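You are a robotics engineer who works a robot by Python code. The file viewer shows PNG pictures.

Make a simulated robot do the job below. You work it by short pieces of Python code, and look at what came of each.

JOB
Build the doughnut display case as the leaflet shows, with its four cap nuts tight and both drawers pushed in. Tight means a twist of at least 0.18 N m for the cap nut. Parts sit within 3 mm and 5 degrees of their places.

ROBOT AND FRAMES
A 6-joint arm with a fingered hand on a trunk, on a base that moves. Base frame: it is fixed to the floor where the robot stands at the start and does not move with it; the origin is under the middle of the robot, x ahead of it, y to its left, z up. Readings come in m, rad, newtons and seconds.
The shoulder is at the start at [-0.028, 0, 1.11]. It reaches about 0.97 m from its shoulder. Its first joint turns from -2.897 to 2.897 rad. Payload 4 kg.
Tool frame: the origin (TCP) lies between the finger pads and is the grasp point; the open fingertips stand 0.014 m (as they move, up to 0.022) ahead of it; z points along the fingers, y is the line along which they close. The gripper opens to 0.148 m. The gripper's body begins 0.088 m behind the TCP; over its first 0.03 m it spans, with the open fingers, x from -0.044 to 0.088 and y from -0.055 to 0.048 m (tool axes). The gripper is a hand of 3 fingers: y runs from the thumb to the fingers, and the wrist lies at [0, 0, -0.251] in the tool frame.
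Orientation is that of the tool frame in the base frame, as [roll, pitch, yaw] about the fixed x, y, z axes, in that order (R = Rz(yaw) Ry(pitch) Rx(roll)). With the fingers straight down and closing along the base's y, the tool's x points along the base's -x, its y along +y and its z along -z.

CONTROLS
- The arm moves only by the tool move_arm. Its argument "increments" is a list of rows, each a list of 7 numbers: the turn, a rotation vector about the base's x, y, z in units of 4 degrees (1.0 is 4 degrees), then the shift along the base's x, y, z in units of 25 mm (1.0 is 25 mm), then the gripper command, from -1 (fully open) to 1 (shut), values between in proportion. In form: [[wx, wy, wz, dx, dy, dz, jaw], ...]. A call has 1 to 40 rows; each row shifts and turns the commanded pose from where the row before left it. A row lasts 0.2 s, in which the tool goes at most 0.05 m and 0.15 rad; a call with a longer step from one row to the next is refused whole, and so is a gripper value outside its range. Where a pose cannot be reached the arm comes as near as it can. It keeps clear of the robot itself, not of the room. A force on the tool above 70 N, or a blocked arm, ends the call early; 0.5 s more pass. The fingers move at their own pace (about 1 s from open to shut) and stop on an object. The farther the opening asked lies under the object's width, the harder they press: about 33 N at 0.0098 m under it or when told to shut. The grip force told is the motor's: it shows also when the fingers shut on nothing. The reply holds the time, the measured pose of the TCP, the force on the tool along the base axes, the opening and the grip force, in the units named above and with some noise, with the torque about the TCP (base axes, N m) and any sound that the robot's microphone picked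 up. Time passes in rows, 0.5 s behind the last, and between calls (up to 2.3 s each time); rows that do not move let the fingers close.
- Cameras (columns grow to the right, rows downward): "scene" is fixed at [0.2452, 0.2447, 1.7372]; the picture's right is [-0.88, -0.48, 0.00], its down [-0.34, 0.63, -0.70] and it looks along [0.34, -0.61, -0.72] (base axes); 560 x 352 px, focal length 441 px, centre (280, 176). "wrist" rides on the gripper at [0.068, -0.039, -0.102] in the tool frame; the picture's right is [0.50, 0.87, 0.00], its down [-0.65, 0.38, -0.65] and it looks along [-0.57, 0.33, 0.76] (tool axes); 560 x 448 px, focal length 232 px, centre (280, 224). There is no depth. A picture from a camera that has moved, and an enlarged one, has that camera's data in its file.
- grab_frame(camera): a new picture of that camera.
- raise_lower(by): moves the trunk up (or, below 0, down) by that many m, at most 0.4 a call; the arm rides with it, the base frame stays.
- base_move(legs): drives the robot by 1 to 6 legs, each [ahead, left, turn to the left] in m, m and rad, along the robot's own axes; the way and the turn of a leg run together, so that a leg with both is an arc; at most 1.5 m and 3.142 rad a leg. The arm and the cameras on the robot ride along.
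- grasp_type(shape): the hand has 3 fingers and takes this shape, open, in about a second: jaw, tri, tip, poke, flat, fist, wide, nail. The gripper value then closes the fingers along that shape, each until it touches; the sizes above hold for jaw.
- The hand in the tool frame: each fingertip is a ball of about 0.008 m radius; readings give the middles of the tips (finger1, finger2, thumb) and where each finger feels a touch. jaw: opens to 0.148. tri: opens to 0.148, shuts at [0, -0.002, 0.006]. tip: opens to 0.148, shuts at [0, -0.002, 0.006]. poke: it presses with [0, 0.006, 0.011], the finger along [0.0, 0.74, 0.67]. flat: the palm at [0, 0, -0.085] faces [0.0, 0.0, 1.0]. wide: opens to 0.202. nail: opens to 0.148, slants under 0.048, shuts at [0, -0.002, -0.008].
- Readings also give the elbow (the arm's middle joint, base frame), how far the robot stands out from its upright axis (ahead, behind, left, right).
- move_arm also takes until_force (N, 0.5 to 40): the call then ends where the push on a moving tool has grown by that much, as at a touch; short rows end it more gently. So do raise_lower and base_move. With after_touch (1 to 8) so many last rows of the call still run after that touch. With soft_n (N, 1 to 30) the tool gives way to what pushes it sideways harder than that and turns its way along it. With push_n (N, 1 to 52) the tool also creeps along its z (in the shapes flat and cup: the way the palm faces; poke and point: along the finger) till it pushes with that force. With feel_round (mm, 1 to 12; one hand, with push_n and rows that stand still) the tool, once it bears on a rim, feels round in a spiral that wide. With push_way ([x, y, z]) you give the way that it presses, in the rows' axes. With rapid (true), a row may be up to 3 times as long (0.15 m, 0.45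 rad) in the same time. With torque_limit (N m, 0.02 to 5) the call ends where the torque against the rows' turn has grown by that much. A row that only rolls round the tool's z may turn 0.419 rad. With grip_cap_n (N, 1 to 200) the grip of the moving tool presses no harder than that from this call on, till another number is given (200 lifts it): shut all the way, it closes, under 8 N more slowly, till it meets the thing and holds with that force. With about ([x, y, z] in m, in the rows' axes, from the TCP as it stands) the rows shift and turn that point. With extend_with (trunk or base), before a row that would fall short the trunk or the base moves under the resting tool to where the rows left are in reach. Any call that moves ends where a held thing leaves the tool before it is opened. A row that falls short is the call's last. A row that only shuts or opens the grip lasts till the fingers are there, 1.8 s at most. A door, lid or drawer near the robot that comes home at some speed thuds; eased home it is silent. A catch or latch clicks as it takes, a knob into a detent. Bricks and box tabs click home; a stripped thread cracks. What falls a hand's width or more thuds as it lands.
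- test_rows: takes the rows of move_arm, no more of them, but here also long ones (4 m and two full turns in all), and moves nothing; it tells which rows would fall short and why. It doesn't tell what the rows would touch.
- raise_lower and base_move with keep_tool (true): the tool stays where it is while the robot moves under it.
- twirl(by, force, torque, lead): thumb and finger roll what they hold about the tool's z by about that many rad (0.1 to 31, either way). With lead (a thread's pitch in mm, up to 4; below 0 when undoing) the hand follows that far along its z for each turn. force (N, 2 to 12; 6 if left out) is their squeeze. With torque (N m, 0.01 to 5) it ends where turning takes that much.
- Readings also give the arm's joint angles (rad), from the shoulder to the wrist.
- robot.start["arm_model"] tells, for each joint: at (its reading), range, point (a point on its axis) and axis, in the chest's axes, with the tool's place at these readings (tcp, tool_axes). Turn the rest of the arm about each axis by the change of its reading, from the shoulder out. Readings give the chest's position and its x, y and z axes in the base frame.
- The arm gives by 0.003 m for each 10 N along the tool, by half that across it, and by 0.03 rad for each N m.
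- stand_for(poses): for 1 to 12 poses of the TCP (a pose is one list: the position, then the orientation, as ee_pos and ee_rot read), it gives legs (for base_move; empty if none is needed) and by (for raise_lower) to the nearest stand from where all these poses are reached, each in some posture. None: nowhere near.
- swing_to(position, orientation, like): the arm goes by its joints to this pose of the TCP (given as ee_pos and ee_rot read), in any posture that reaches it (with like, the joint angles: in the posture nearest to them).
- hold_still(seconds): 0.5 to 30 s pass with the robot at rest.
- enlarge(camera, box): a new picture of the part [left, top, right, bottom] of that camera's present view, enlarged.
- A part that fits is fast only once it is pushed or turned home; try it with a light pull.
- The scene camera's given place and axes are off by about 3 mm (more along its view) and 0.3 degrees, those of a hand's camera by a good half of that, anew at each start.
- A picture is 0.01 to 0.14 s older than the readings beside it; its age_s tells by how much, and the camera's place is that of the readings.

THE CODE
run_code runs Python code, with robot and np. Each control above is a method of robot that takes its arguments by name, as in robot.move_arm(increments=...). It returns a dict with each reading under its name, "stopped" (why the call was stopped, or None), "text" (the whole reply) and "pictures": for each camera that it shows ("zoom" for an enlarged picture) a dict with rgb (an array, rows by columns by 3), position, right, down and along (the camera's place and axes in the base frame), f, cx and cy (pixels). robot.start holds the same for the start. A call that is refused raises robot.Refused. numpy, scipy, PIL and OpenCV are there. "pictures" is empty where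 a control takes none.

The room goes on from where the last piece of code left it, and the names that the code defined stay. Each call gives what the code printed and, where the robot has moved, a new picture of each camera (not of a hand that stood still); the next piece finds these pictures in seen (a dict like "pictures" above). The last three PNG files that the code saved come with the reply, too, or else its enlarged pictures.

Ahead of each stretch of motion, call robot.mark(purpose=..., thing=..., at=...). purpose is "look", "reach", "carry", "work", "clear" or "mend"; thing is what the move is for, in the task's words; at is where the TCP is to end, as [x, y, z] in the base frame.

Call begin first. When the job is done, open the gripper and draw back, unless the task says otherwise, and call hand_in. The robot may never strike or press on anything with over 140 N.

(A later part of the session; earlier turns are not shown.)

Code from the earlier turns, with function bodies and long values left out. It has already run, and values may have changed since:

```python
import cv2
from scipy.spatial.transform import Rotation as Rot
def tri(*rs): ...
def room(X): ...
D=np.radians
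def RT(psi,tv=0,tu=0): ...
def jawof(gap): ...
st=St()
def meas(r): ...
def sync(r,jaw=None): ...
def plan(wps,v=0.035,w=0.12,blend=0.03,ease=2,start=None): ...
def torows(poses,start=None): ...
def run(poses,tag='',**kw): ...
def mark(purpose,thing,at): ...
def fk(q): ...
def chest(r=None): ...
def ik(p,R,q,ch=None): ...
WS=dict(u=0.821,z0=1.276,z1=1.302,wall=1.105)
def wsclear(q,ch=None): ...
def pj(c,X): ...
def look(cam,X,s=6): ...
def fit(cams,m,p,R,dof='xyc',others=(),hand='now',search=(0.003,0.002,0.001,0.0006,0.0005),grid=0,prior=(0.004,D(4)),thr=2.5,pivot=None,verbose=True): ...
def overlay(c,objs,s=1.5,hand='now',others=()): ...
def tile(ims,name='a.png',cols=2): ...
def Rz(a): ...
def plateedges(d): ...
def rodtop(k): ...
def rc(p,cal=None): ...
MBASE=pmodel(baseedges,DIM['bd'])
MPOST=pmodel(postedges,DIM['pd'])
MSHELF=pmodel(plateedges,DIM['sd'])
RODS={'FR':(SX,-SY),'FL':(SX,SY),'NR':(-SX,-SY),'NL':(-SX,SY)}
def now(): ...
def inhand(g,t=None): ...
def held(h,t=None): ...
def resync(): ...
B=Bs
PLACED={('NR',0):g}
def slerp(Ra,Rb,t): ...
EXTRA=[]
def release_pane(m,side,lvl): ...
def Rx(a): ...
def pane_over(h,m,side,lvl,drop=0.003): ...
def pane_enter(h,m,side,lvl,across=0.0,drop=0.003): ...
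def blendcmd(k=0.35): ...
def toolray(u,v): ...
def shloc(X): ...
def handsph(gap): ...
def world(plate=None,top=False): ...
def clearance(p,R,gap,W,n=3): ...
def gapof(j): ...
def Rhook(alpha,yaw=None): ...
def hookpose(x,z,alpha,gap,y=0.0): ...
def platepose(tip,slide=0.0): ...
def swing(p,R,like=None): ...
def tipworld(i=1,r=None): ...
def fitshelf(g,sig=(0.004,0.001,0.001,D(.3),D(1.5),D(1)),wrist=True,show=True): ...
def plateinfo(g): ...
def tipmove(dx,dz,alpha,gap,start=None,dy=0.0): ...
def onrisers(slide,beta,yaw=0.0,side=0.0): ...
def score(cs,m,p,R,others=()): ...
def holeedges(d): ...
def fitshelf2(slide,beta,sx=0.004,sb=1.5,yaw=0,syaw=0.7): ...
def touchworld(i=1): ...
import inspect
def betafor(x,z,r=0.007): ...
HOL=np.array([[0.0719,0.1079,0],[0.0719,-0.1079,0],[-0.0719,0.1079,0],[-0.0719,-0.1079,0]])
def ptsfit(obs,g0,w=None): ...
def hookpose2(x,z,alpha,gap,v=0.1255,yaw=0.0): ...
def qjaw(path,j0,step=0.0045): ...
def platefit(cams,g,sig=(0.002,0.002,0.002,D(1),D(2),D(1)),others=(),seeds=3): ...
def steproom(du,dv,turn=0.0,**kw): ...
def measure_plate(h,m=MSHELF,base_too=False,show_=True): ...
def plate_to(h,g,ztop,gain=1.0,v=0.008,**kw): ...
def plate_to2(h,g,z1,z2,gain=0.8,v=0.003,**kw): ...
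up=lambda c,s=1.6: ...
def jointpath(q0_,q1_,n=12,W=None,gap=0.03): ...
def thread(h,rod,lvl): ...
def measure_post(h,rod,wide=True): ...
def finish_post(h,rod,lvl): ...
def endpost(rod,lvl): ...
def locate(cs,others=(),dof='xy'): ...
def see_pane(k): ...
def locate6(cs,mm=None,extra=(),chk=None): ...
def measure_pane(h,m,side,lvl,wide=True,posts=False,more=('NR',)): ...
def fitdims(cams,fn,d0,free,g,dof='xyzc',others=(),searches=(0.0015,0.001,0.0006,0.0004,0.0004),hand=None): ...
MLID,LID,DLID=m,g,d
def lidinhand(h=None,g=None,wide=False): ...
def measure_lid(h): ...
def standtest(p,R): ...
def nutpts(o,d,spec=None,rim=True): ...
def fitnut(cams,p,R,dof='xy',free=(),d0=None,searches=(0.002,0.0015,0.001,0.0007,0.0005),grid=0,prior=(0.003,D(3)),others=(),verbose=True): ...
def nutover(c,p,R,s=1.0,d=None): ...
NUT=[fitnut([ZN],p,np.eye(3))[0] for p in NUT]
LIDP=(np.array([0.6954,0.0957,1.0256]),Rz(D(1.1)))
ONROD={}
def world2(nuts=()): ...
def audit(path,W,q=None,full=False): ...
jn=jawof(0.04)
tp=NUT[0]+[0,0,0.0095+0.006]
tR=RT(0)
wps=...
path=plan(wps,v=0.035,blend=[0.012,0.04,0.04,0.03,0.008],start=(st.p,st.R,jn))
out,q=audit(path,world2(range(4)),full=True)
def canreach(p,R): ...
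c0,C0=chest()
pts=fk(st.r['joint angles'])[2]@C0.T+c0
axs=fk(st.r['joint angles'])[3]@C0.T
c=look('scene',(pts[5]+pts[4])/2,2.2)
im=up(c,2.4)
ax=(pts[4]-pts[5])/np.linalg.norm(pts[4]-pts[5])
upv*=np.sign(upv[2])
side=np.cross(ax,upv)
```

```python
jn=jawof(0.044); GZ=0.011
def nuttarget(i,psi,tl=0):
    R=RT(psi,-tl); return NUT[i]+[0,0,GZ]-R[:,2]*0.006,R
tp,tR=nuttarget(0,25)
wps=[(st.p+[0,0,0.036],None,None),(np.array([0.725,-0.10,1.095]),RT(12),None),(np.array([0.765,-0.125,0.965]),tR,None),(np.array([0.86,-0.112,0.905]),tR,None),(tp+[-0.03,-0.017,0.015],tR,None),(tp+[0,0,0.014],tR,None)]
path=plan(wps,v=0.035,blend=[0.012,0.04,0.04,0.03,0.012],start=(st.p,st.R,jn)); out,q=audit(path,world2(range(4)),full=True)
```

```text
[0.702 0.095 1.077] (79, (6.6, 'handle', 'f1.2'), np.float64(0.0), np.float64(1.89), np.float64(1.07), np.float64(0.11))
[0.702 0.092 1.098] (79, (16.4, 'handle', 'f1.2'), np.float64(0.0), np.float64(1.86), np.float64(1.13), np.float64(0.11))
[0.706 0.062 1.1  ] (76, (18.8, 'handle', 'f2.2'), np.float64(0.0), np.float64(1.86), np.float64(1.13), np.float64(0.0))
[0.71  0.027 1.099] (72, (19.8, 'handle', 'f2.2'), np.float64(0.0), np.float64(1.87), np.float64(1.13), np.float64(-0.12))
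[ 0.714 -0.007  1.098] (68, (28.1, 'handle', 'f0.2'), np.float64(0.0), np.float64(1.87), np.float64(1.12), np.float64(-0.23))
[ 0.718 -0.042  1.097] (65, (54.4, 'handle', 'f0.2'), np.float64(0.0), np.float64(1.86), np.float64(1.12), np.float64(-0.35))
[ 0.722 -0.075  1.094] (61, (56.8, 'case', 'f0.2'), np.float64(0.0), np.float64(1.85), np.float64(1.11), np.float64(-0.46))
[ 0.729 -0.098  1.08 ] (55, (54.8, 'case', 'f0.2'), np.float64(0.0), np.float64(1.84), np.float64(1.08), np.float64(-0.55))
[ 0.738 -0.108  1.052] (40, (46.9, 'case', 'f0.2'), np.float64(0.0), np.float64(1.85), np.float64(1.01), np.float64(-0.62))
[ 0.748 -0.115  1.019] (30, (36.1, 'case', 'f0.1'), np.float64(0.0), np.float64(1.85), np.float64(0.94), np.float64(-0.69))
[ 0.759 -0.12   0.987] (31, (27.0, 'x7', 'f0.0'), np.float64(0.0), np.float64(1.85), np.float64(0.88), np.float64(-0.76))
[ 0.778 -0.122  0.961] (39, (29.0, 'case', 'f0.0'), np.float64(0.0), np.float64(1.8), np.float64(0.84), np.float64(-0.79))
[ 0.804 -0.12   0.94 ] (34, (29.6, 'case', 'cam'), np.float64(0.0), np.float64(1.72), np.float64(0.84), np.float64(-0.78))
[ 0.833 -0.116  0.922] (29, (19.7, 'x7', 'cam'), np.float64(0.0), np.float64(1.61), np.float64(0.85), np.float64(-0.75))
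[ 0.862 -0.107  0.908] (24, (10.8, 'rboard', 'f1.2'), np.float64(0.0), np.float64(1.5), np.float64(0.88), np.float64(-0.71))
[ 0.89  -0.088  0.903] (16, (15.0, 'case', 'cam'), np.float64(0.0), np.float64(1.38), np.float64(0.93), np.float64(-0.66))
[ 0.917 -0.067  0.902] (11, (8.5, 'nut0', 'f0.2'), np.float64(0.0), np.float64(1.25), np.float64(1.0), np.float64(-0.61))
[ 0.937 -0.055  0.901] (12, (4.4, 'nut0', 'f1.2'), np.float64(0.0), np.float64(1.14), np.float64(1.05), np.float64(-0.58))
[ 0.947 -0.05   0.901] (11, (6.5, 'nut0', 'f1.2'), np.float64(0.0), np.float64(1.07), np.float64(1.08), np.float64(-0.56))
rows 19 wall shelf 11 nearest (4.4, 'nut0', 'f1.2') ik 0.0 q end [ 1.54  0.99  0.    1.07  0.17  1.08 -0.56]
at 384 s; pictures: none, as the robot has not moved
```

```python
mark('clear','lid',st.p+[0,0,0.036])
r=run([(st.p,st.R,jn)]*2)
wps=[(st.p+[0,0,0.036],None,None),(np.array([0.725,-0.10,1.095]),RT(12),None),(np.array([0.765,-0.125,0.965]),tR,None),(np.array([0.858,-0.108,0.906]),tR,None),(tp+[-0.035,-0.017,0.013],tR,None),(tp+[0,0,0.012],tR,None)]
path=plan(wps,v=0.032,blend=[0.012,0.04,0.04,0.03,0.012],ease=3); out,q=audit(path,world2(range(4)))
mark('reach','cap nut',tp); r=run(path)
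t=now(); cs=[look('wrist',NUT[i]+[0,0,0.01],5) for i in (0,1)]
gs=[fitnut([c],NUT[i],np.eye(3),grid=0.005) for i,c in zip((0,1),cs)]; print([(NUT[i]-g[0])*1000 for i,g in zip((0,1),gs)])
c3=look('scene',NUT[0]+[0,0,0.02],7)
tile([nutover(c,*g[:2]) for c,g in zip(cs,gs)]+[nutover(c3,NUT[0],np.eye(3))],cols=3)
```

```text
t 385.7 stop None | pos [0.7038 0.0946 1.0676] err mm [ 2.1 -0.3  2.1] rot err deg [-0.12 -0.01  0.1 ] | F [-0.9 -0.4 -0.3] T [ 0.01 -0.02  0.01] | gap 0.045 grip 0.1
     mean force: [-0.14, -0.11, -1.43] / joints allow a turn about the tool's z of: [2.793, -2.967]
rows 22 wall shelf 12 nearest (2.6, 'nut0', 'f0.2') ik 0.0 q end [ 1.54  0.99  0.    1.08  0.17  1.08 -0.56]
 t 390.4 stop None | pos [ 0.9483 -0.0497  0.8982] err mm [ 1.3 -0.1 -0.8] rot err deg [-0.08  0.44 -0.02] | F [ 0.1 -0.2 -0.6] T [ 0.02 -0.01 -0.02] | gap 0.0447 grip 0.0
     joints allow a turn about the tool's z of: [3.491, -2.443]
   nut [ 0.9479 -0.0483  0.87  ] axis [0. 0.] dims  n [70] med 0.183 inl 0.76
   nut [ 0.997  -0.0412  0.87  ] axis [0. 0.] dims  n [74] med 0.131 inl 0.84
[array([-0.9236, -1.2203,  0.    ]), array([-0.7745, -0.7545,  0.    ])]
at 390 s; pictures: scene, wrist, a.png
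```

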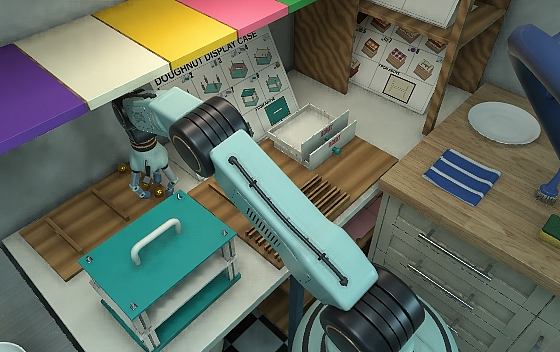

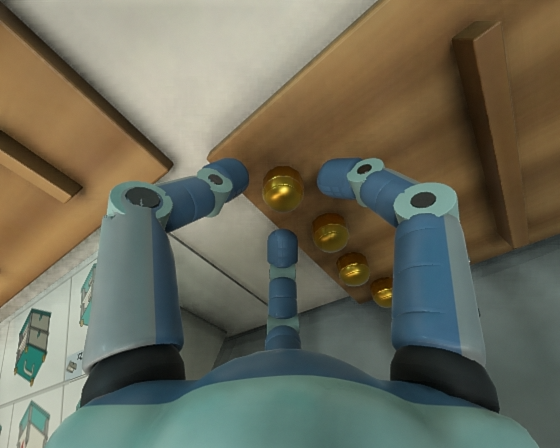

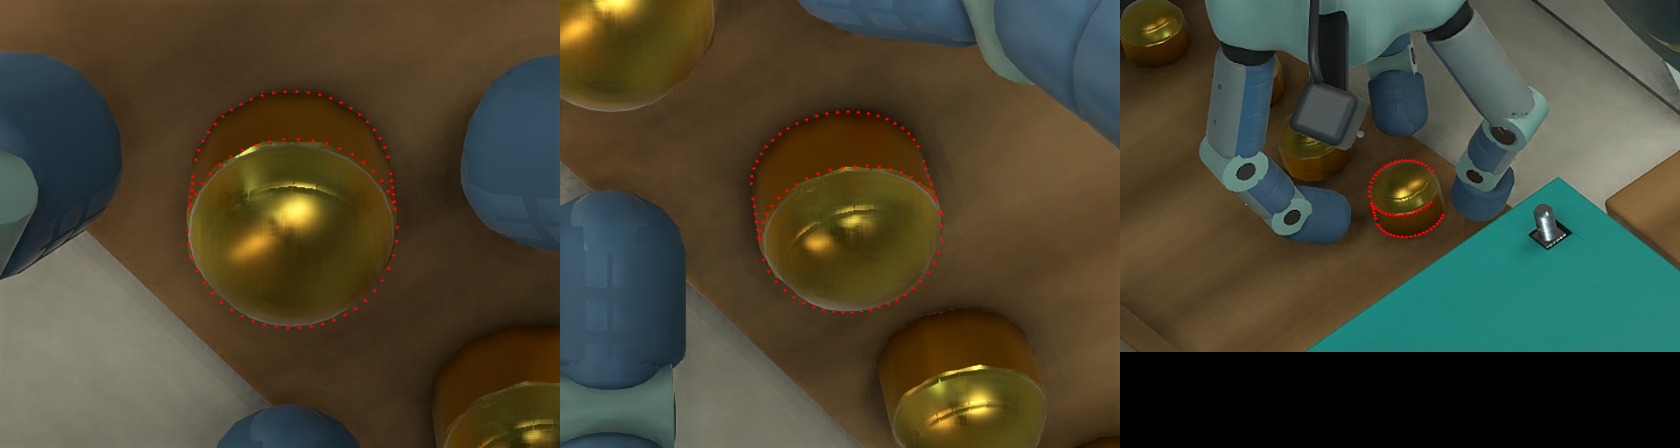

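```python
cs=[look('wrist',NUT[i]+[0,0,0.01],6) for i in (0,1,2)]
for it in range(2):
    gs=[fitnut([c],NUT[i]+[0.0008,0.001,0],np.eye(3),verbose=False) for i,c in enumerate(cs)]
    o=cs[0]['o']; Dv=[(g[0]-o)/np.linalg.norm(g[0]-o) for g in gs]
    o2,res=tri(*[(NUT[i],d) for i,d in enumerate(Dv)]); dp=o2-o; print('camera place error',dp*1000,res)
    dd=[fitnut([c],g[0],np.eye(3),free=(0,1,2),searches=(0.001,0.0007,0.0005))[2] for c,g in zip(cs[:2],gs)]
    ND=np.mean(dd,0)*0.7+0.3*np.array([0.0127,0.0119,0.0093])
print(ND); tile([nutover(c,*fitnut([c],g[0],np.eye(3))[:2]) for c,g in zip(cs,gs)],cols=3)
```

```text
camera place error [-0.9634 -0.8513  0.245 ] [0.0001232452408357006, 0.00020645001426051015, 8.671611056766513e-05]
   nut [ 0.9474 -0.0482  0.87  ] axis [0. 0.] dims [0.0123 0.0128 0.0088] n [74] med 0.111 inl 0.96
   nut [ 0.9966 -0.0409  0.87  ] axis [0. 0.] dims [0.0123 0.0125 0.0093] n [79] med 0.122 inl 0.87
camera place error [-0.9493 -0.9563  0.6408] [0.00011701568206673284, 0.00012952579001335111, 4.9076900841015996e-05]
   nut [ 0.9474 -0.0482  0.87  ] axis [0. 0.] dims [0.0123 0.0128 0.0088] n [74] med 0.101 inl 0.96
   nut [ 0.9966 -0.0408  0.87  ] axis [0. 0.] dims [0.0123 0.0125 0.0094] n [78] med 0.118 inl 0.88
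[0.0124 0.0124 0.0092]
   nut [ 0.9476 -0.0482  0.87  ] axis [0. 0.] dims  n [73] med 0.125 inl 0.89
   nut [ 0.9968 -0.0409  0.87  ] axis [0. 0.] dims  n [77] med 0.113 inl 0.91
   nut [ 1.0447 -0.0439  0.87  ] axis [0. 0.] dims  n [81] med 0.159 inl 0.88
at 390 s; pictures: a.png
```

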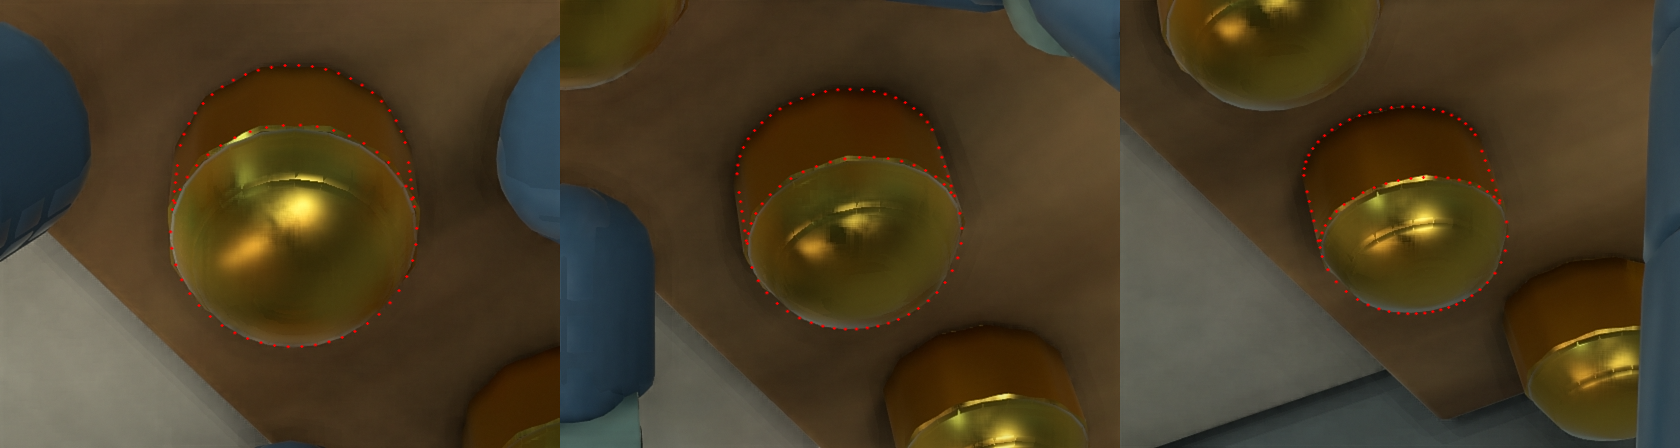

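```python
t=now(); st.pc,st.Rc=st.p.copy(),st.R.copy(); st.p,st.R=t[0]+dp,t[1]; blendcmd(0.3)
tp,tR=nuttarget(0,25); tp[2]-=0.0008
r=run(plan([(tp,tR,jawof(0.036))],v=0.005,ease=1),until_force=3)
r=run([(st.p,st.R,1.0)]*3,grip_cap_n=20); print(r['fingertips'])
def nutinhand(h=None,g=None,dof='xyzab',grid=0,prior=(0.002,D(2))):
    t=now(); g=g or held(h,t); c=look('wrist',g[0]+[0,0,0.01],5)
    p,R,_=fitnut([c],*g,dof=dof,grid=grid,prior=prior); h=inhand((p,R),t); print('   in hand',np.round(h[0]*1000,1),'axis in tool',np.round(np.degrees(h[1][:2,2]),1)); return h,nutover(c,p,R)
hN,im=nutinhand(g=(NUT[0]-dp,np.eye(3)),grid=0.003); tile([im],cols=1)
```

```text
t 392.1 stop stopped in row 4: the force on the tool changed by as much as was asked; the commanded pose now lies on the row's line, as far along as the tool got | pos [ 0.9474 -0.051   0.8877] err mm [ 0.4 -1.5  1.5] rot err deg [-0.02 -0.36 -0.02] | F [-0.3  0.6  2.6] T [0.   0.   0.05] | gap 0.036 grip 0.0
     touch: [-, [-0.0217, 0.0111, 0.0147], [0.0026, -0.029, 0.0142]] / joints allow a turn about the tool's z of: [3.491, -2.443] / stopped in row 4: the force on the tool changed by as much as was asked; the commanded pose now lies on the row's line, as far along as the tool got
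 t 393.2 stop None | pos [ 0.9476 -0.0513  0.8878] err mm [ 0.2 -0.3  0.1] rot err deg [0. 0. 0.] | F [ 0.5 -0.9  1.7] T [0.02 0.04 0.02] | gap 0.0189 grip 20.6
     mean force: [-0.25, 0.02, 2.4] / touch: [[0.012, 0.0075, 0.0071], [-0.01, 0.0059, 0.0058], [0.0002, -0.0139, 0.0087]] / joints allow a turn about the tool's z of: [3.491, -2.443]
[[0.0161, 0.0087, 0.0063], [-0.0157, 0.0079, 0.0063], [0.0002, -0.0183, 0.0061]]
   nut [ 0.9485 -0.0491  0.8689] axis [-0.45  0.15] dims  n [34] med 0.118 inl 0.94
   in hand [ 0.3  1.  17.6] axis in tool [ 0.1 -0. ]
at 393 s; pictures: scene, wrist, a.png
```

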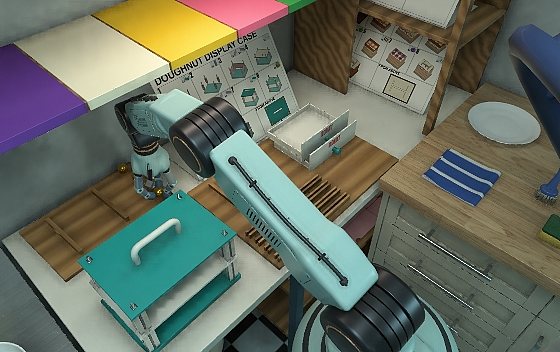

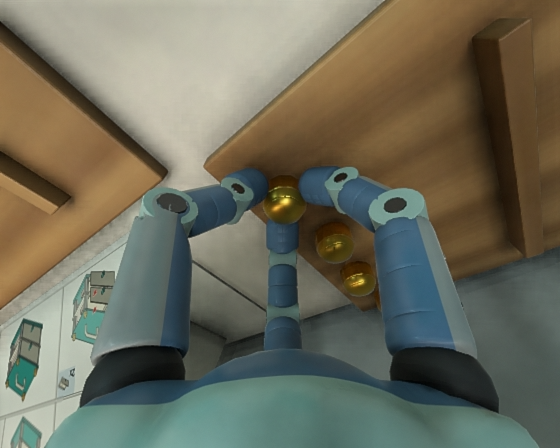

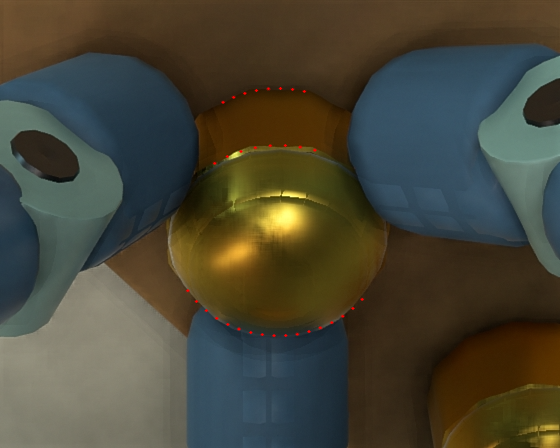

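```python
cs=[look('scene',LIDP[0]+LIDP[1]@(H_*[0.85,0.85,1]),5) for H_ in HOL]
m,g,d=fitdims(cs,plateedges,[0.0888,0.1248,0.0056,0.0719,0.1078,0.0048],[0,1,2,5],LIDP,dof='xyzc',searches=(0.001,0.0006,0.0004,0.0004),others=[(MBASE,*B)])
print((g[0]-B[0])*1000)
gl=fit(cs,m,np.r_[g[0][:2],1.0245],g[1],dof='xyc',search=(0.001,0.0006,0.0005)); print((gl[0]-B[0])*1000)
ZS={k:look('scene',rodtop(k)-[0,0,0.005],24) for k in RODS}
ims=[]
for k,c in ZS.items():
    im=c['rgb'].copy()
    for z,r_,col in ((1.0355,0.002,(255,0,0)),(1.0245,0.003,(255,255,0))):
        for a in np.linspace(0,2*np.pi,24,endpoint=False):
            u=pj(c,np.r_[rodtop(k)[:2]+r_*np.array([np.cos(a),np.sin(a)]),z]); cv2.circle(im,(int(u[0]),int(u[1])),1,col,-1)
    ims.append(im)
tile(ims,cols=2)
```

```text
p [0.6947 0.0959 1.0259] rot [0.   0.   1.26] dims [0.0889 0.1249 0.0052 0.0719 0.1078 0.005 ] med 0.069 inl 0.89
[ -0.4483  -0.1659 151.6468]
fit p [0.6956 0.0953 1.0245] rot [0.   0.   1.25] moved [ 0.9 -0.6  0. ] | n [(120, 129), (152, 153), (218, 223), (138, 139)] med mm 0.12 inl 0.79
[  0.4781  -0.7864 150.2498]
at 393 s; pictures: a.png
```

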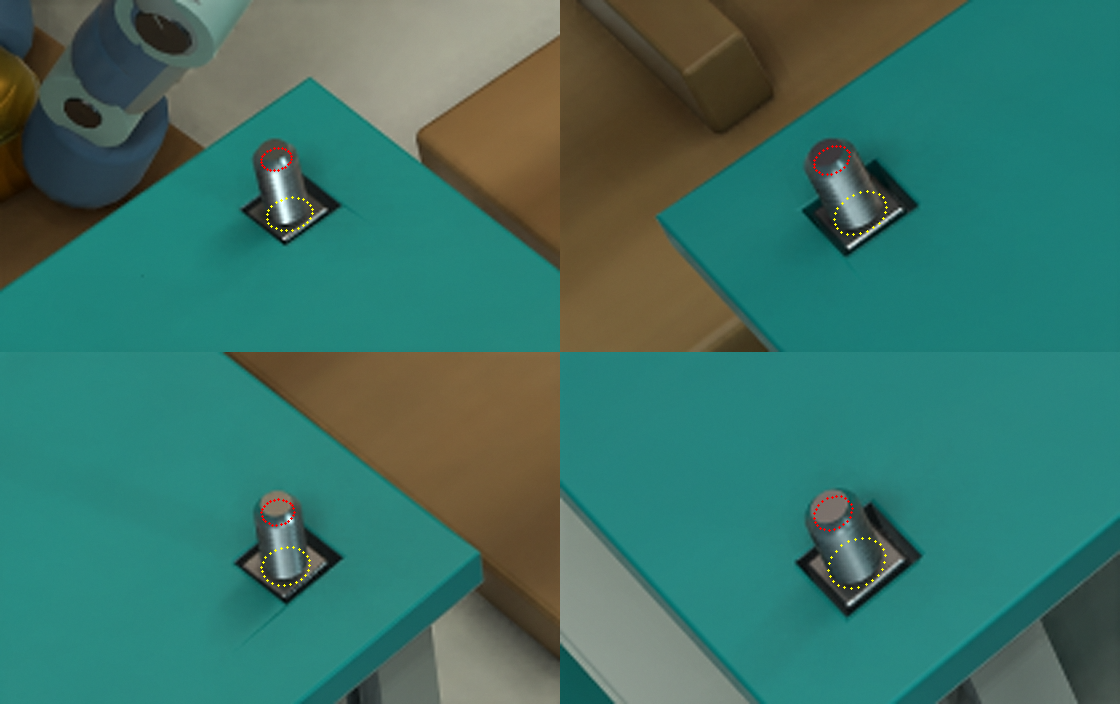

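```python
MLID=m; LIDP=g; EXTRA[-1]=(MLID,*LIDP); ZT=1.037; ZLID=1.0259
def casemodel():
    parts=[(MBASE,*B)]+[(MPOST,*g) for g in PLACED.values()]+[x for x in EXTRA if x[0] is MSHELF or x[0] is MLID]
    pts=[];tan=[];bx=[]
    for m,p,R in parts:
        Rl=B[1].T@R; pl=B[1].T@(p-B[0]); pts.append(m['pts']@Rl.T+pl); tan.append(m['tan']@Rl.T)
        bx+=[(Rl@c+pl,np.abs(np.round(Rl))@h_) for c,h_ in m['boxes']]
    return dict(pts=np.vstack(pts),tan=np.vstack(tan),boxes=bx)
def stud(k,z=ZT): return np.r_[rodtop(k)[:2],z]
def nutpose(h,foot,psi):
    """tool pose that holds the nut upright with its foot there"""
    R=RT(psi); a=R@h[1][:,2]; ax=np.cross(a,[0,0,1]); R=Rot.from_rotvec(ax/max(np.linalg.norm(ax),1e-9)*np.arccos(np.clip(a[2],-1,1))).as_matrix()@R
    return foot-R@h[0],R
hN=(np.array([0.0003,0.0005,0.0176]),np.diag([1.,-1,-1]))
tp,tR=nutpose(hN,stud('NR',ZT+0.014),160)
wps=[(st.p+[-0.003,-0.002,0.012],None,None),(np.array([0.865,-0.105,0.908]),RT(35),None),(np.array([0.765,-0.125,0.965]),RT(65),None),(np.array([0.67,-0.10,1.08]),RT(115),None),(tp+[0,0,0.008],tR,None),(tp,tR,None)]
path=plan(wps,v=0.032,w=0.14,blend=[0.006,0.03,0.04,0.04,0.006],ease=3); out,q=audit(path,world2(range(1,4)),full=True)
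```

```text
[ 0.946 -0.052  0.895] (14, (11.0, 'board', 'f2.2'), np.float64(0.0), np.float64(1.1), np.float64(1.06), np.float64(-0.57))
[ 0.936 -0.059  0.901] (12, (16.6, 'board', 'f2.2'), np.float64(0.0), np.float64(1.15), np.float64(1.04), np.float64(-0.61))
[ 0.916 -0.071  0.903] (10, (18.7, 'board', 'f0.2'), np.float64(0.0), np.float64(1.26), np.float64(0.99), np.float64(-0.68))
[ 0.891 -0.088  0.905] (15, (15.0, 'case', 'cam'), np.float64(0.0), np.float64(1.38), np.float64(0.94), np.float64(-0.78))
[ 0.865 -0.102  0.911] (21, (17.1, 'rboard', 'f2.2'), np.float64(0.0), np.float64(1.49), np.float64(0.89), np.float64(-0.9))
[ 0.84  -0.11   0.923] (25, (25.6, 'rboard', 'f2.2'), np.float64(0.0), np.float64(1.59), np.float64(0.87), np.float64(-1.04))
[ 0.814 -0.115  0.937] (30, (32.2, 'case', 'f0.0'), np.float64(0.0), np.float64(1.68), np.float64(0.85), np.float64(-1.2))
[ 0.789 -0.12   0.952] (36, (38.3, 'case', 'f0.0'), np.float64(0.0), np.float64(1.77), np.float64(0.84), np.float64(-1.36))
[ 0.767 -0.122  0.968] (39, (43.3, 'case', 'f0.0'), np.float64(0.0), np.float64(1.84), np.float64(0.84), np.float64(-1.51))
[ 0.749 -0.121  0.984] (41, (45.7, 'x7', 'f0.0'), np.float64(0.0), np.float64(1.89), np.float64(0.86), np.float64(-1.66))
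[ 0.734 -0.117  1.002] (47, (49.2, 'case', 'f0.0'), np.float64(0.0), np.float64(1.92), np.float64(0.88), np.float64(-1.79))
[ 0.72  -0.113  1.02 ] (58, (57.0, 'case', 'f0.1'), np.float64(0.0), np.float64(1.95), np.float64(0.91), np.float64(-1.92))
[ 0.705 -0.109  1.038] (73, (58.7, 'case', 'f1.1'), np.float64(0.0), np.float64(1.98), np.float64(0.94), np.float64(-2.06))
[ 0.69  -0.105  1.055] (88, (60.0, 'case', 'f1.2'), np.float64(0.0), np.float64(2.0), np.float64(0.98), np.float64(-2.19))
[ 0.677 -0.1    1.07 ] (102, (60.0, 'case', 'f1.2'), np.float64(0.0), np.float64(2.02), np.float64(1.01), np.float64(-2.32))
[ 0.666 -0.09   1.078] (115, (56.2, 'case', 'f1.2'), np.float64(0.0), np.float64(2.05), np.float64(1.03), np.float64(-2.43))
[ 0.658 -0.076  1.079] (124, (47.6, 'case', 'f1.2'), np.float64(0.0), np.float64(2.08), np.float64(1.03), np.float64(-2.54))
[ 0.65  -0.061  1.078] (132, (40.3, 'case', 'f1.2'), np.float64(0.0), np.float64(2.11), np.float64(1.02), np.float64(-2.64))
[ 0.643 -0.046  1.078] (140, (30.8, 'rodNR', 'f1.2'), np.float64(0.0), np.float64(2.13), np.float64(1.02), np.float64(-2.74))
[ 0.635 -0.032  1.077] (148, (25.6, 'rodNR', 'f1.2'), np.float64(0.0), np.float64(2.16), np.float64(1.01), np.float64(-2.83))
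[ 0.63  -0.02   1.077] (154, (25.3, 'rodNR', 'f1.2'), np.float64(0.0), np.float64(2.17), np.float64(1.01), np.float64(-2.9))
[ 0.626 -0.014  1.075] (158, (25.4, 'rodNR', 'f0.2'), np.float64(0.0), np.float64(2.18), np.float64(1.0), np.float64(-2.95))
[ 0.626 -0.013  1.069] (158, (19.1, 'rodNR', 'f0.2'), np.float64(0.0), np.float64(2.2), np.float64(0.98), np.float64(-2.95))
rows 23 wall shelf 10 nearest (11.0, 'board', 'f2.2') ik 0.0 q end [ 1.55 -0.03  0.    2.2   0.18  0.98 -2.95]
at 393 s; pictures: none, as the robot has not moved
```

```python
def measure_nut(h,rod,dof='xyzab',grid=0.002):
    t=now(); g=held(h,t); mm=casemodel()
    cs=[look('wrist',g[0]+[0,0,0.008],5),look('scene',g[0]+[0,0,0.005],12),rc(robot.grab_frame(camera='wrist')['pictures']['wrist']),look('wrist',stud(rod,ZLID),3)]
    nb=dict(pts=np.zeros((1,3)),tan=np.array([[1.,0,0]]),boxes=[(np.array([0,0,0.01]),np.array([0.012,0.012,0.011]))])
    Tf=locate6(cs,mm,extra=[(nb,*g)]); t=Tf(t); g=held(h,t)
    p,R,_=fitnut(cs[:2],*g,dof=dof,grid=grid,prior=(0.002,D(1.5))); h=inhand((p,R),t); st.pc,st.Rc=st.p.copy(),st.R.copy(); st.p,st.R=t
    print('   in hand',np.round(h[0]*1000,1),np.round(np.degrees(h[1][:2,2]),1),'foot - stud tip mm',np.round((p-stud(rod))*1000,2),'above lid',round((p[2]-ZLID)*1000,2))
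    return h,(p,R),[nutover(cs[0],p,R),nutover(cs[1],p,R),overlay(cs[2],[(mm,*B)],1.0)]
tp,tR=nutpose(hN,stud('NR',ZT+0.012),150)
wps=[(st.p+[-0.003,-0.002,0.009],None,None),(np.array([0.865,-0.105,0.904]),RT(35),None),(np.array([0.765,-0.125,0.965]),RT(65),None),(np.array([0.67,-0.10,1.08]),RT(112),None),(tp+[0,0,0.008],tR,None),(tp,tR,None)]
path=plan(wps,v=0.032,w=0.14,blend=[0.005,0.03,0.04,0.04,0.006],ease=3); out,q=audit(path,world2(range(1,4)))
mark('carry','cap nut',tp-[0,0,0.014]); r=run(path); print(r['fingertips'])
hN,g,ims=measure_nut(hN,'NR',grid=0.003); tile(ims,cols=3)
```

```text
rows 21 wall shelf 13 nearest (10.6, 'board', 'f2.2') ik 0.0 q end [ 1.55 -0.03  0.    2.2   0.18  0.98 -2.78]
 t 397.9 stop None | pos [ 0.6279 -0.012   1.0652] err mm [ 1.7  1.3 -1.4] rot err deg [ 0.03 -0.06  0.13] | F [-0.2  0.4 -1. ] T [ 0.02 -0.03  0.01] | gap 0.0196 grip 20.0
     touch: [[0.0126, 0.0068, 0.0054], [-0.0092, 0.0071, 0.0056], [0.0021, -0.0124, 0.0044]] / joints allow a turn about the tool's z of: [5.76, -0.175]
[[0.017, 0.0086, 0.0058], [-0.0132, 0.0088, 0.0046], [-0.0004, -0.0159, 0.0049]]
   wrist place error mm [ 1.02 -2.27  0.81] [0.24 0.52 0.05] score 0.85
   nut [ 0.6258 -0.0126  1.0484] axis [0.41 0.92] dims  n [35, 30] med 0.093 inl 0.94
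   in hand [ 1.   1.7 16.9] [-1.   0.5] foot - stud tip mm [ 0.2   0.68 11.35] above lid 22.45
at 398 s; pictures: scene, wrist, a.png
```

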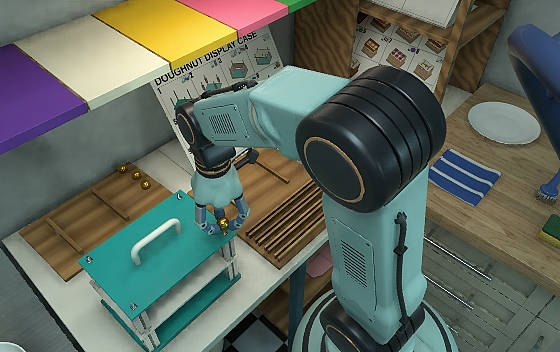

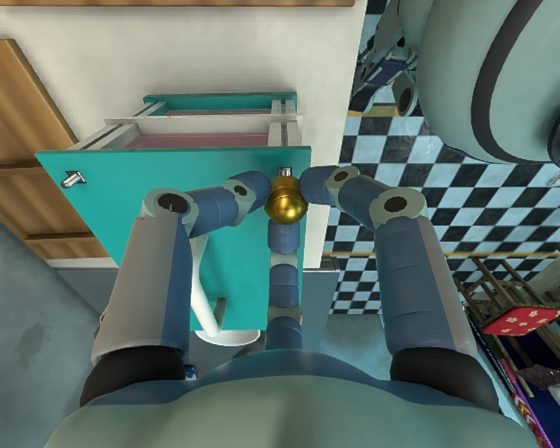

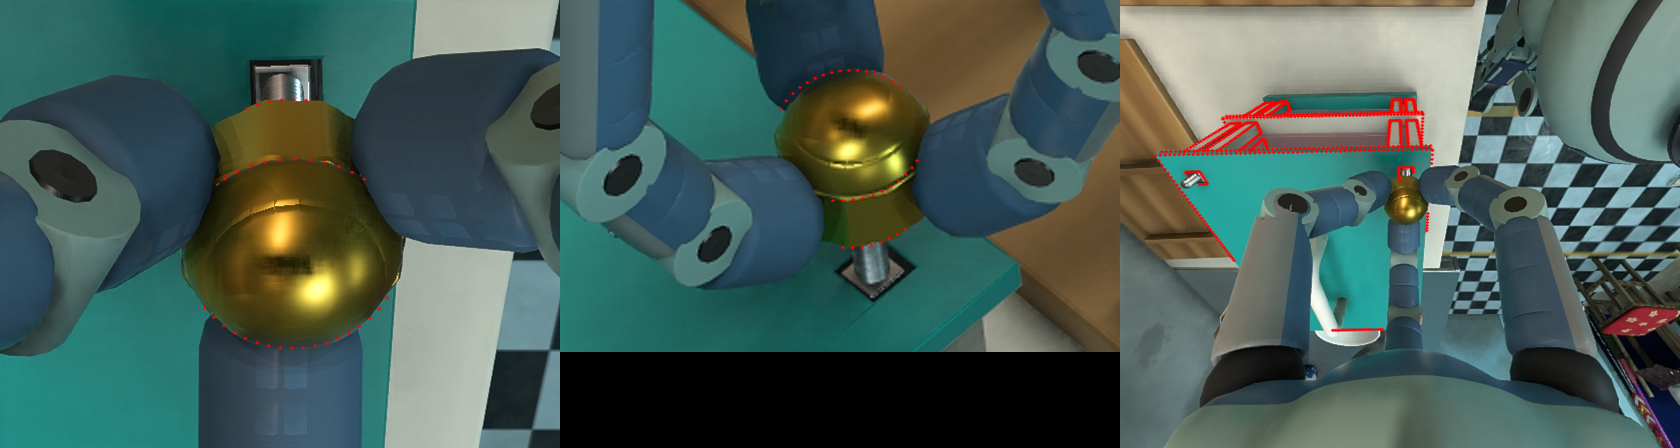

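```python
blendcmd(0.3)
hv=(hN[0],slerp(np.diag([1.,-1,-1]),hN[1],0.4))
t0,tR=nutpose(hv,stud('NR',ZT+0.004),150); t1,_=nutpose(hv,stud('NR',ZLID+0.002),150)
r=run(plan([(t0,tR,None),(t1,tR,None)],v=0.0025,ease=1,blend=0.001),until_force=2.5); print(r['fingertips'])
hN,g,ims=measure_nut(hN,'NR'); tile(ims,cols=3)
```

```text
t 399.9 stop stopped in row 8: the force on the tool changed by as much as was asked; the commanded pose now lies on the row's line, as far along as the tool got | pos [ 0.6276 -0.0141  1.0534] err mm [ 0.1 -0.8  8.6] rot err deg [-0.47 -0.13  0.07] | F [ 0.1 -0.8  0.2] T [ 0.01  0.01 -0.01] | gap 0.0198 grip 20.0
     touch: [[0.0118, 0.0077, 0.0059], [-0.0084, 0.0066, 0.0049], [0.0025, -0.0115, 0.0048]] / joints allow a turn about the tool's z of: [5.76, -0.175] / stopped in row 8: the force on the tool changed by as much as was asked; the commanded pose now lies on the row's line, as far along as the tool got
[[0.0158, 0.009, 0.006], [-0.0132, 0.0088, 0.0046], [-0.0004, -0.0159, 0.0049]]
   wrist place error mm [2.28 0.04 0.63] [-0.06  0.69  0.27] score 0.87
   nut [ 0.6246 -0.013   1.0365] axis [-0.2   0.75] dims  n [34, 29] med 0.118 inl 0.81
   in hand [ 0.5  2.3 17.5] [-0.2  0.9] foot - stud tip mm [-1.03  0.26 -0.54] above lid 10.56
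at 400 s; pictures: scene, wrist, a.png
```

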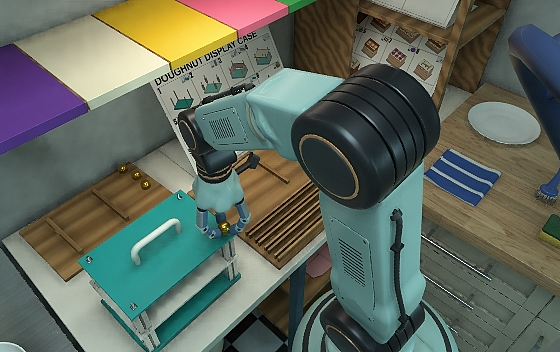

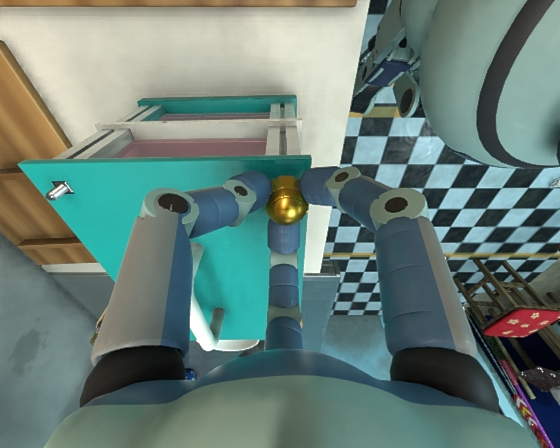

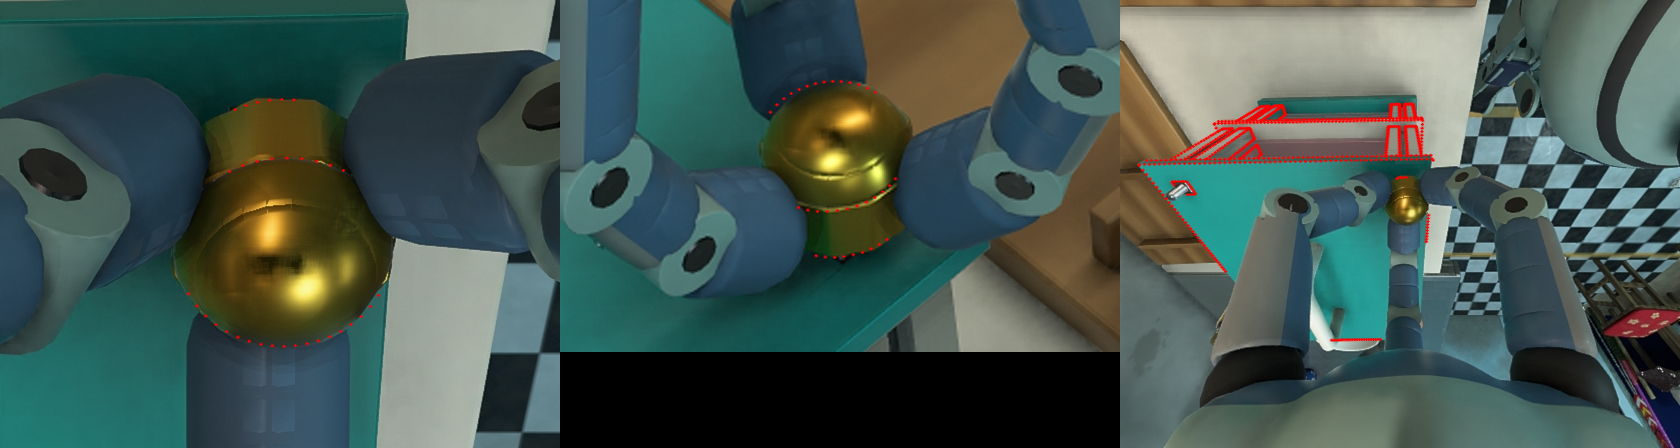

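```python
p1=st.p+[0.0009,-0.0002,0]
r=run([(p1,st.R,1.0)]*5,push_n=3); print(r['fingertips'])
hN,g,ims=measure_nut(hN,'NR'); tile(ims,cols=3)
```

```text
t 401.4 stop None | pos [ 0.6285 -0.0144  1.0512] err mm [ 0.6 -0.6 -2.7] rot err deg [ 0.06 -0.63 -0.25] | F [-0.1  0.1  0. ] T [-0.02  0.03  0.01] | gap 0.0201 grip 20.1
     mean force: [0.14, -0.11, -0.37] / touch: [[0.0115, 0.0068, 0.0056], [-0.0087, 0.0068, 0.0048], [0.0019, -0.011, 0.0048]] / joints allow a turn about the tool's z of: [5.76, -0.175]
[[0.0158, 0.009, 0.006], [-0.0137, 0.0089, 0.0049], [-0.0004, -0.0159, 0.0049]]
   wrist place error mm [2.17 0.01 0.47] [-0.    0.57  0.19] score 0.84
   nut [ 0.6262 -0.0132  1.0332] axis [-0.64  1.2 ] dims  n [32, 31] med 0.117 inl 0.84
   in hand [ 0.7  1.9 17. ] [-0.5  1.5] foot - stud tip mm [ 0.57  0.05 -3.75] above lid 7.35
at 401 s; pictures: scene, wrist, a.png
```

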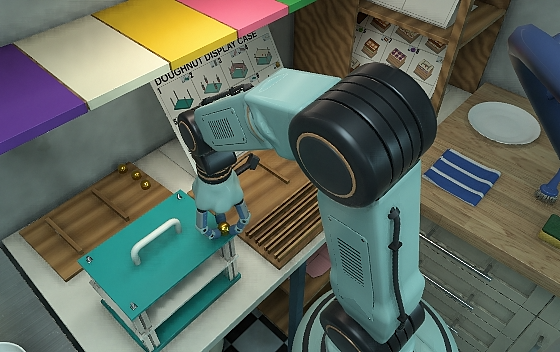

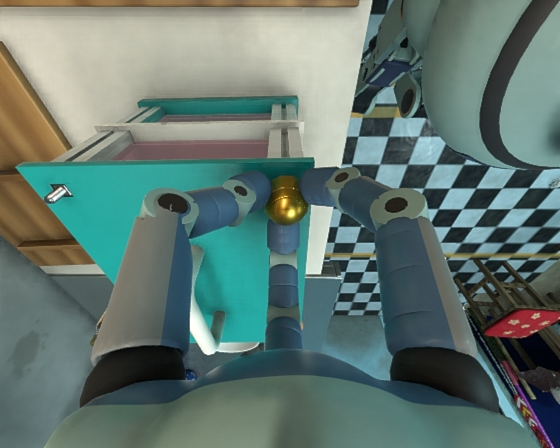

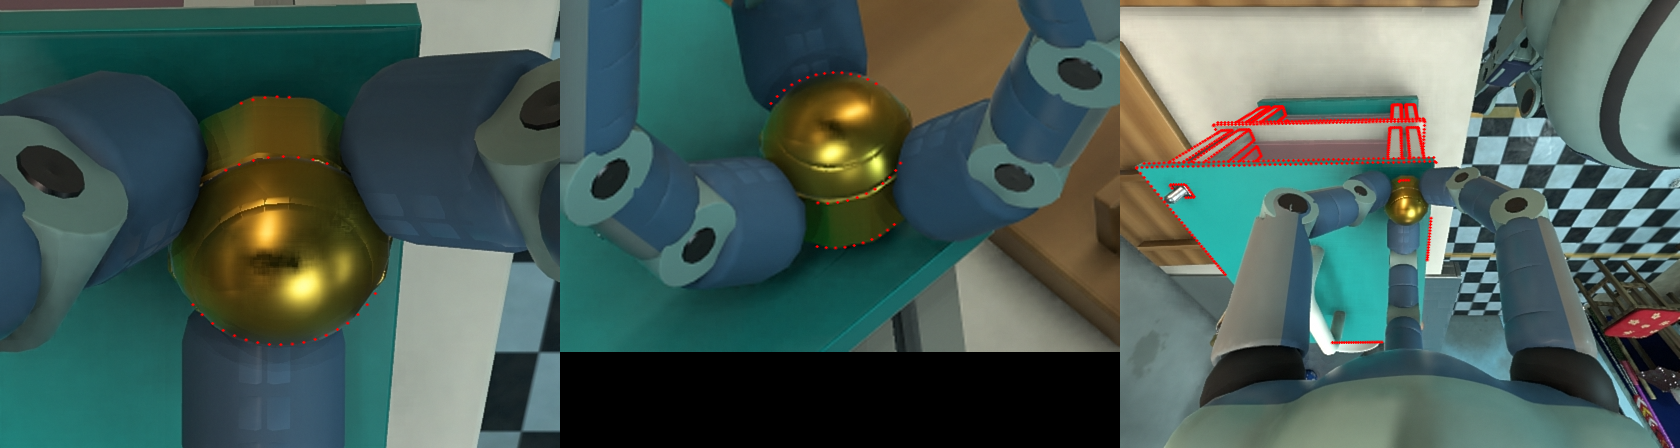

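```python
st.pc=st.p.copy()
p1=st.p+[-0.0003,0,-0.0068]
r=run(plan([(p1,None,None)],v=0.0015,ease=0),until_force=3); print(r['fingertips'])
hN,g,ims=measure_nut(hN,'NR'); tile(ims,cols=3)
```

```text
t 402.9 stop stopped in row 5: the force on the tool changed by as much as was asked; the commanded pose now lies on the row's line, as far along as the tool got | pos [ 0.6277 -0.0129  1.0465] err mm [-0.3  0.7  3. ] rot err deg [-0.01 -0.55 -0.14] | F [ 1.5 -2.1 -2.3] T [-0.03 -0.02  0.01] | gap 0.0202 grip 19.9
     touch: [[0.0124, 0.0069, 0.0052], [-0.0081, 0.0077, 0.0052], [0.0022, -0.0127, 0.0046]] / joints allow a turn about the tool's z of: [5.76, -0.175] / stopped in row 5: the force on the tool changed by as much as was asked; the commanded pose now lies on the row's line, as far along as the tool got
[[0.0163, 0.009, 0.0045], [-0.0137, 0.0089, 0.0049], [0.0005, -0.0169, 0.0049]]
   wrist place error mm [ 1.84 -0.    0.48] [-0.    0.49  0.23] score 0.84
   nut [ 0.6261 -0.0132  1.0283] axis [0.88 1.84] dims  n [32, 28] med 0.094 inl 0.92
   in hand [ 1.   1.5 16.9] [-1.9  0.4] foot - stud tip mm [ 0.51  0.1  -8.73] above lid 2.37
at 403 s; pictures: scene, wrist, a.png
```

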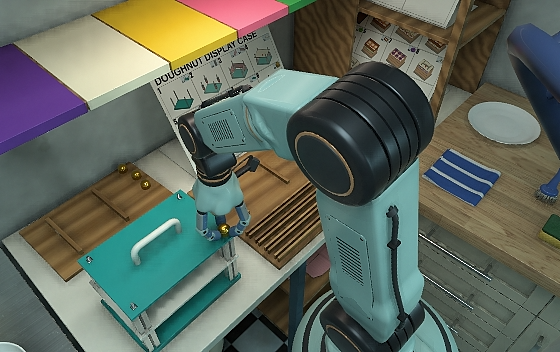

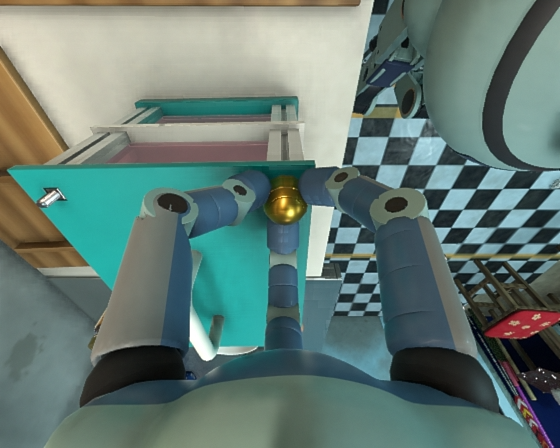

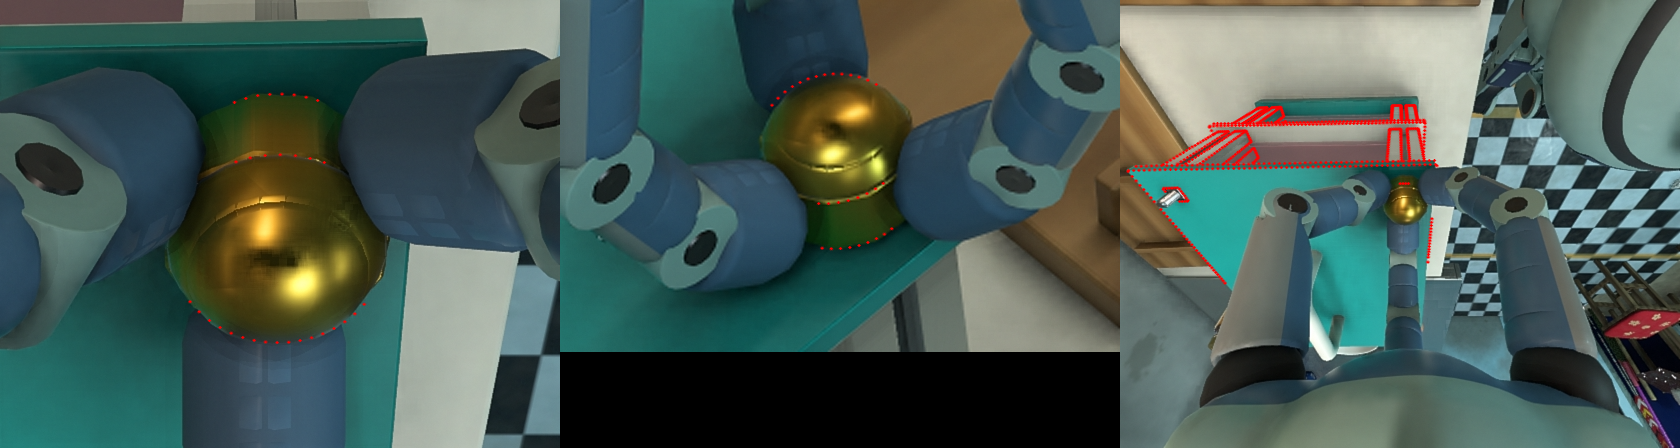

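```python
def tipcentre(r=None):
    f=np.array((r or st.r)['fingertips']); return np.r_[f[:,:2].mean(0),0]
def rollrows(angle,step,jaw,centre=np.zeros(3),shift=np.zeros(3),ease=1):
    """rows that roll the tool about its own z (clockwise from above for angle>0), round the point `centre` of the tool frame"""
    p,R=meas(st.r); n=1
    while True:
        sp=np.array([min(1,(k+1)/(ease+1),(n-k)/(ease+1)) for k in range(n)])
        if sp.sum()*step>=abs(angle): break
        n+=1
    A=np.cumsum(sp)/sp.sum()*angle; c=p+R@centre; P_=[]
    for k,a in enumerate(A):
        Rn=R@Rz(a); P_.append((c-Rn@centre+shift*min(1,(k+1)/3),Rn,jaw))
    return torows(P_,start=(p,R))
def roll(angle,step,jaw=1.0,centre=np.zeros(3),shift=np.zeros(3),ease=1,**kw):
    q0_=st.r['joint angles'][6]; z0=st.r['ee_pos'][2]
    r=robot.move_arm(increments=rollrows(angle,step,jaw,centre,shift,ease),**kw); sync(r,jaw)
    print('   t',r['clock'],'turned',round(r['joint angles'][6]-q0_,2),'q7',r['joint angles'][6],'dz mm',round((r['ee_pos'][2]-z0)*1000,1),'pos',st.p,'F',np.round(room(r['ft_force']),1),'T',np.round(room(r['ft_torque']),3),'gap',r['finger_gap'],'grip',r['gripper_force'],'| stop',r['stopped'])
    known=('clock','ee_pos','ee_rot','ft_force','ft_torque','finger_gap','gripper_force','shape','joint angles','elbow','trunk travel','robot x','stands out','chest','stopped','joints allow')
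    print('      ',' / '.join(l for l in r['text'].split('\n') if not l.startswith(known))); return r
mark('work','cap nut',st.p)
try:
    r=roll(5.55,0.2,centre=np.array([0.0009,0,0]),shift=np.array([0.0004,-0.0006,0]),push_n=1.5,torque_limit=0.1,grip_cap_n=12)
except robot.Refused as e: print('refused',e)
hN,g,ims=measure_nut(hN,'NR'); tile(ims,cols=3)
```

```text
t 409.2 turned 5.54 q7 2.765 dz mm -2.4 pos [ 0.6277 -0.0129  1.0441] F [ 0.5 -0.1  0.4] T [0.017 0.015 0.03 ] gap 0.0208 grip 11.6 | stop None
       fingertips: [[0.0163, 0.009, 0.0045], [-0.0139, 0.0096, 0.0062], [-0.0001, -0.0168, 0.0053]] / touch: [[0.0112, 0.0071, 0.0054], [-0.0093, 0.0066, 0.0049], [0.0019, -0.0113, 0.006]]
   wrist place error mm [ 1.77 -1.    0.15] [ 0.02  0.25 -0.22] score 0.86
   nut [ 0.6267 -0.0123  1.0276] axis [-1.3  -3.05] dims  n [34, 19] med 0.119 inl 0.94
   in hand [ 0.1  1.  16.6] [2.4 2. ] foot - stud tip mm [ 1.07  0.97 -9.38] above lid 1.72
at 409 s; pictures: scene, wrist, a.png
```

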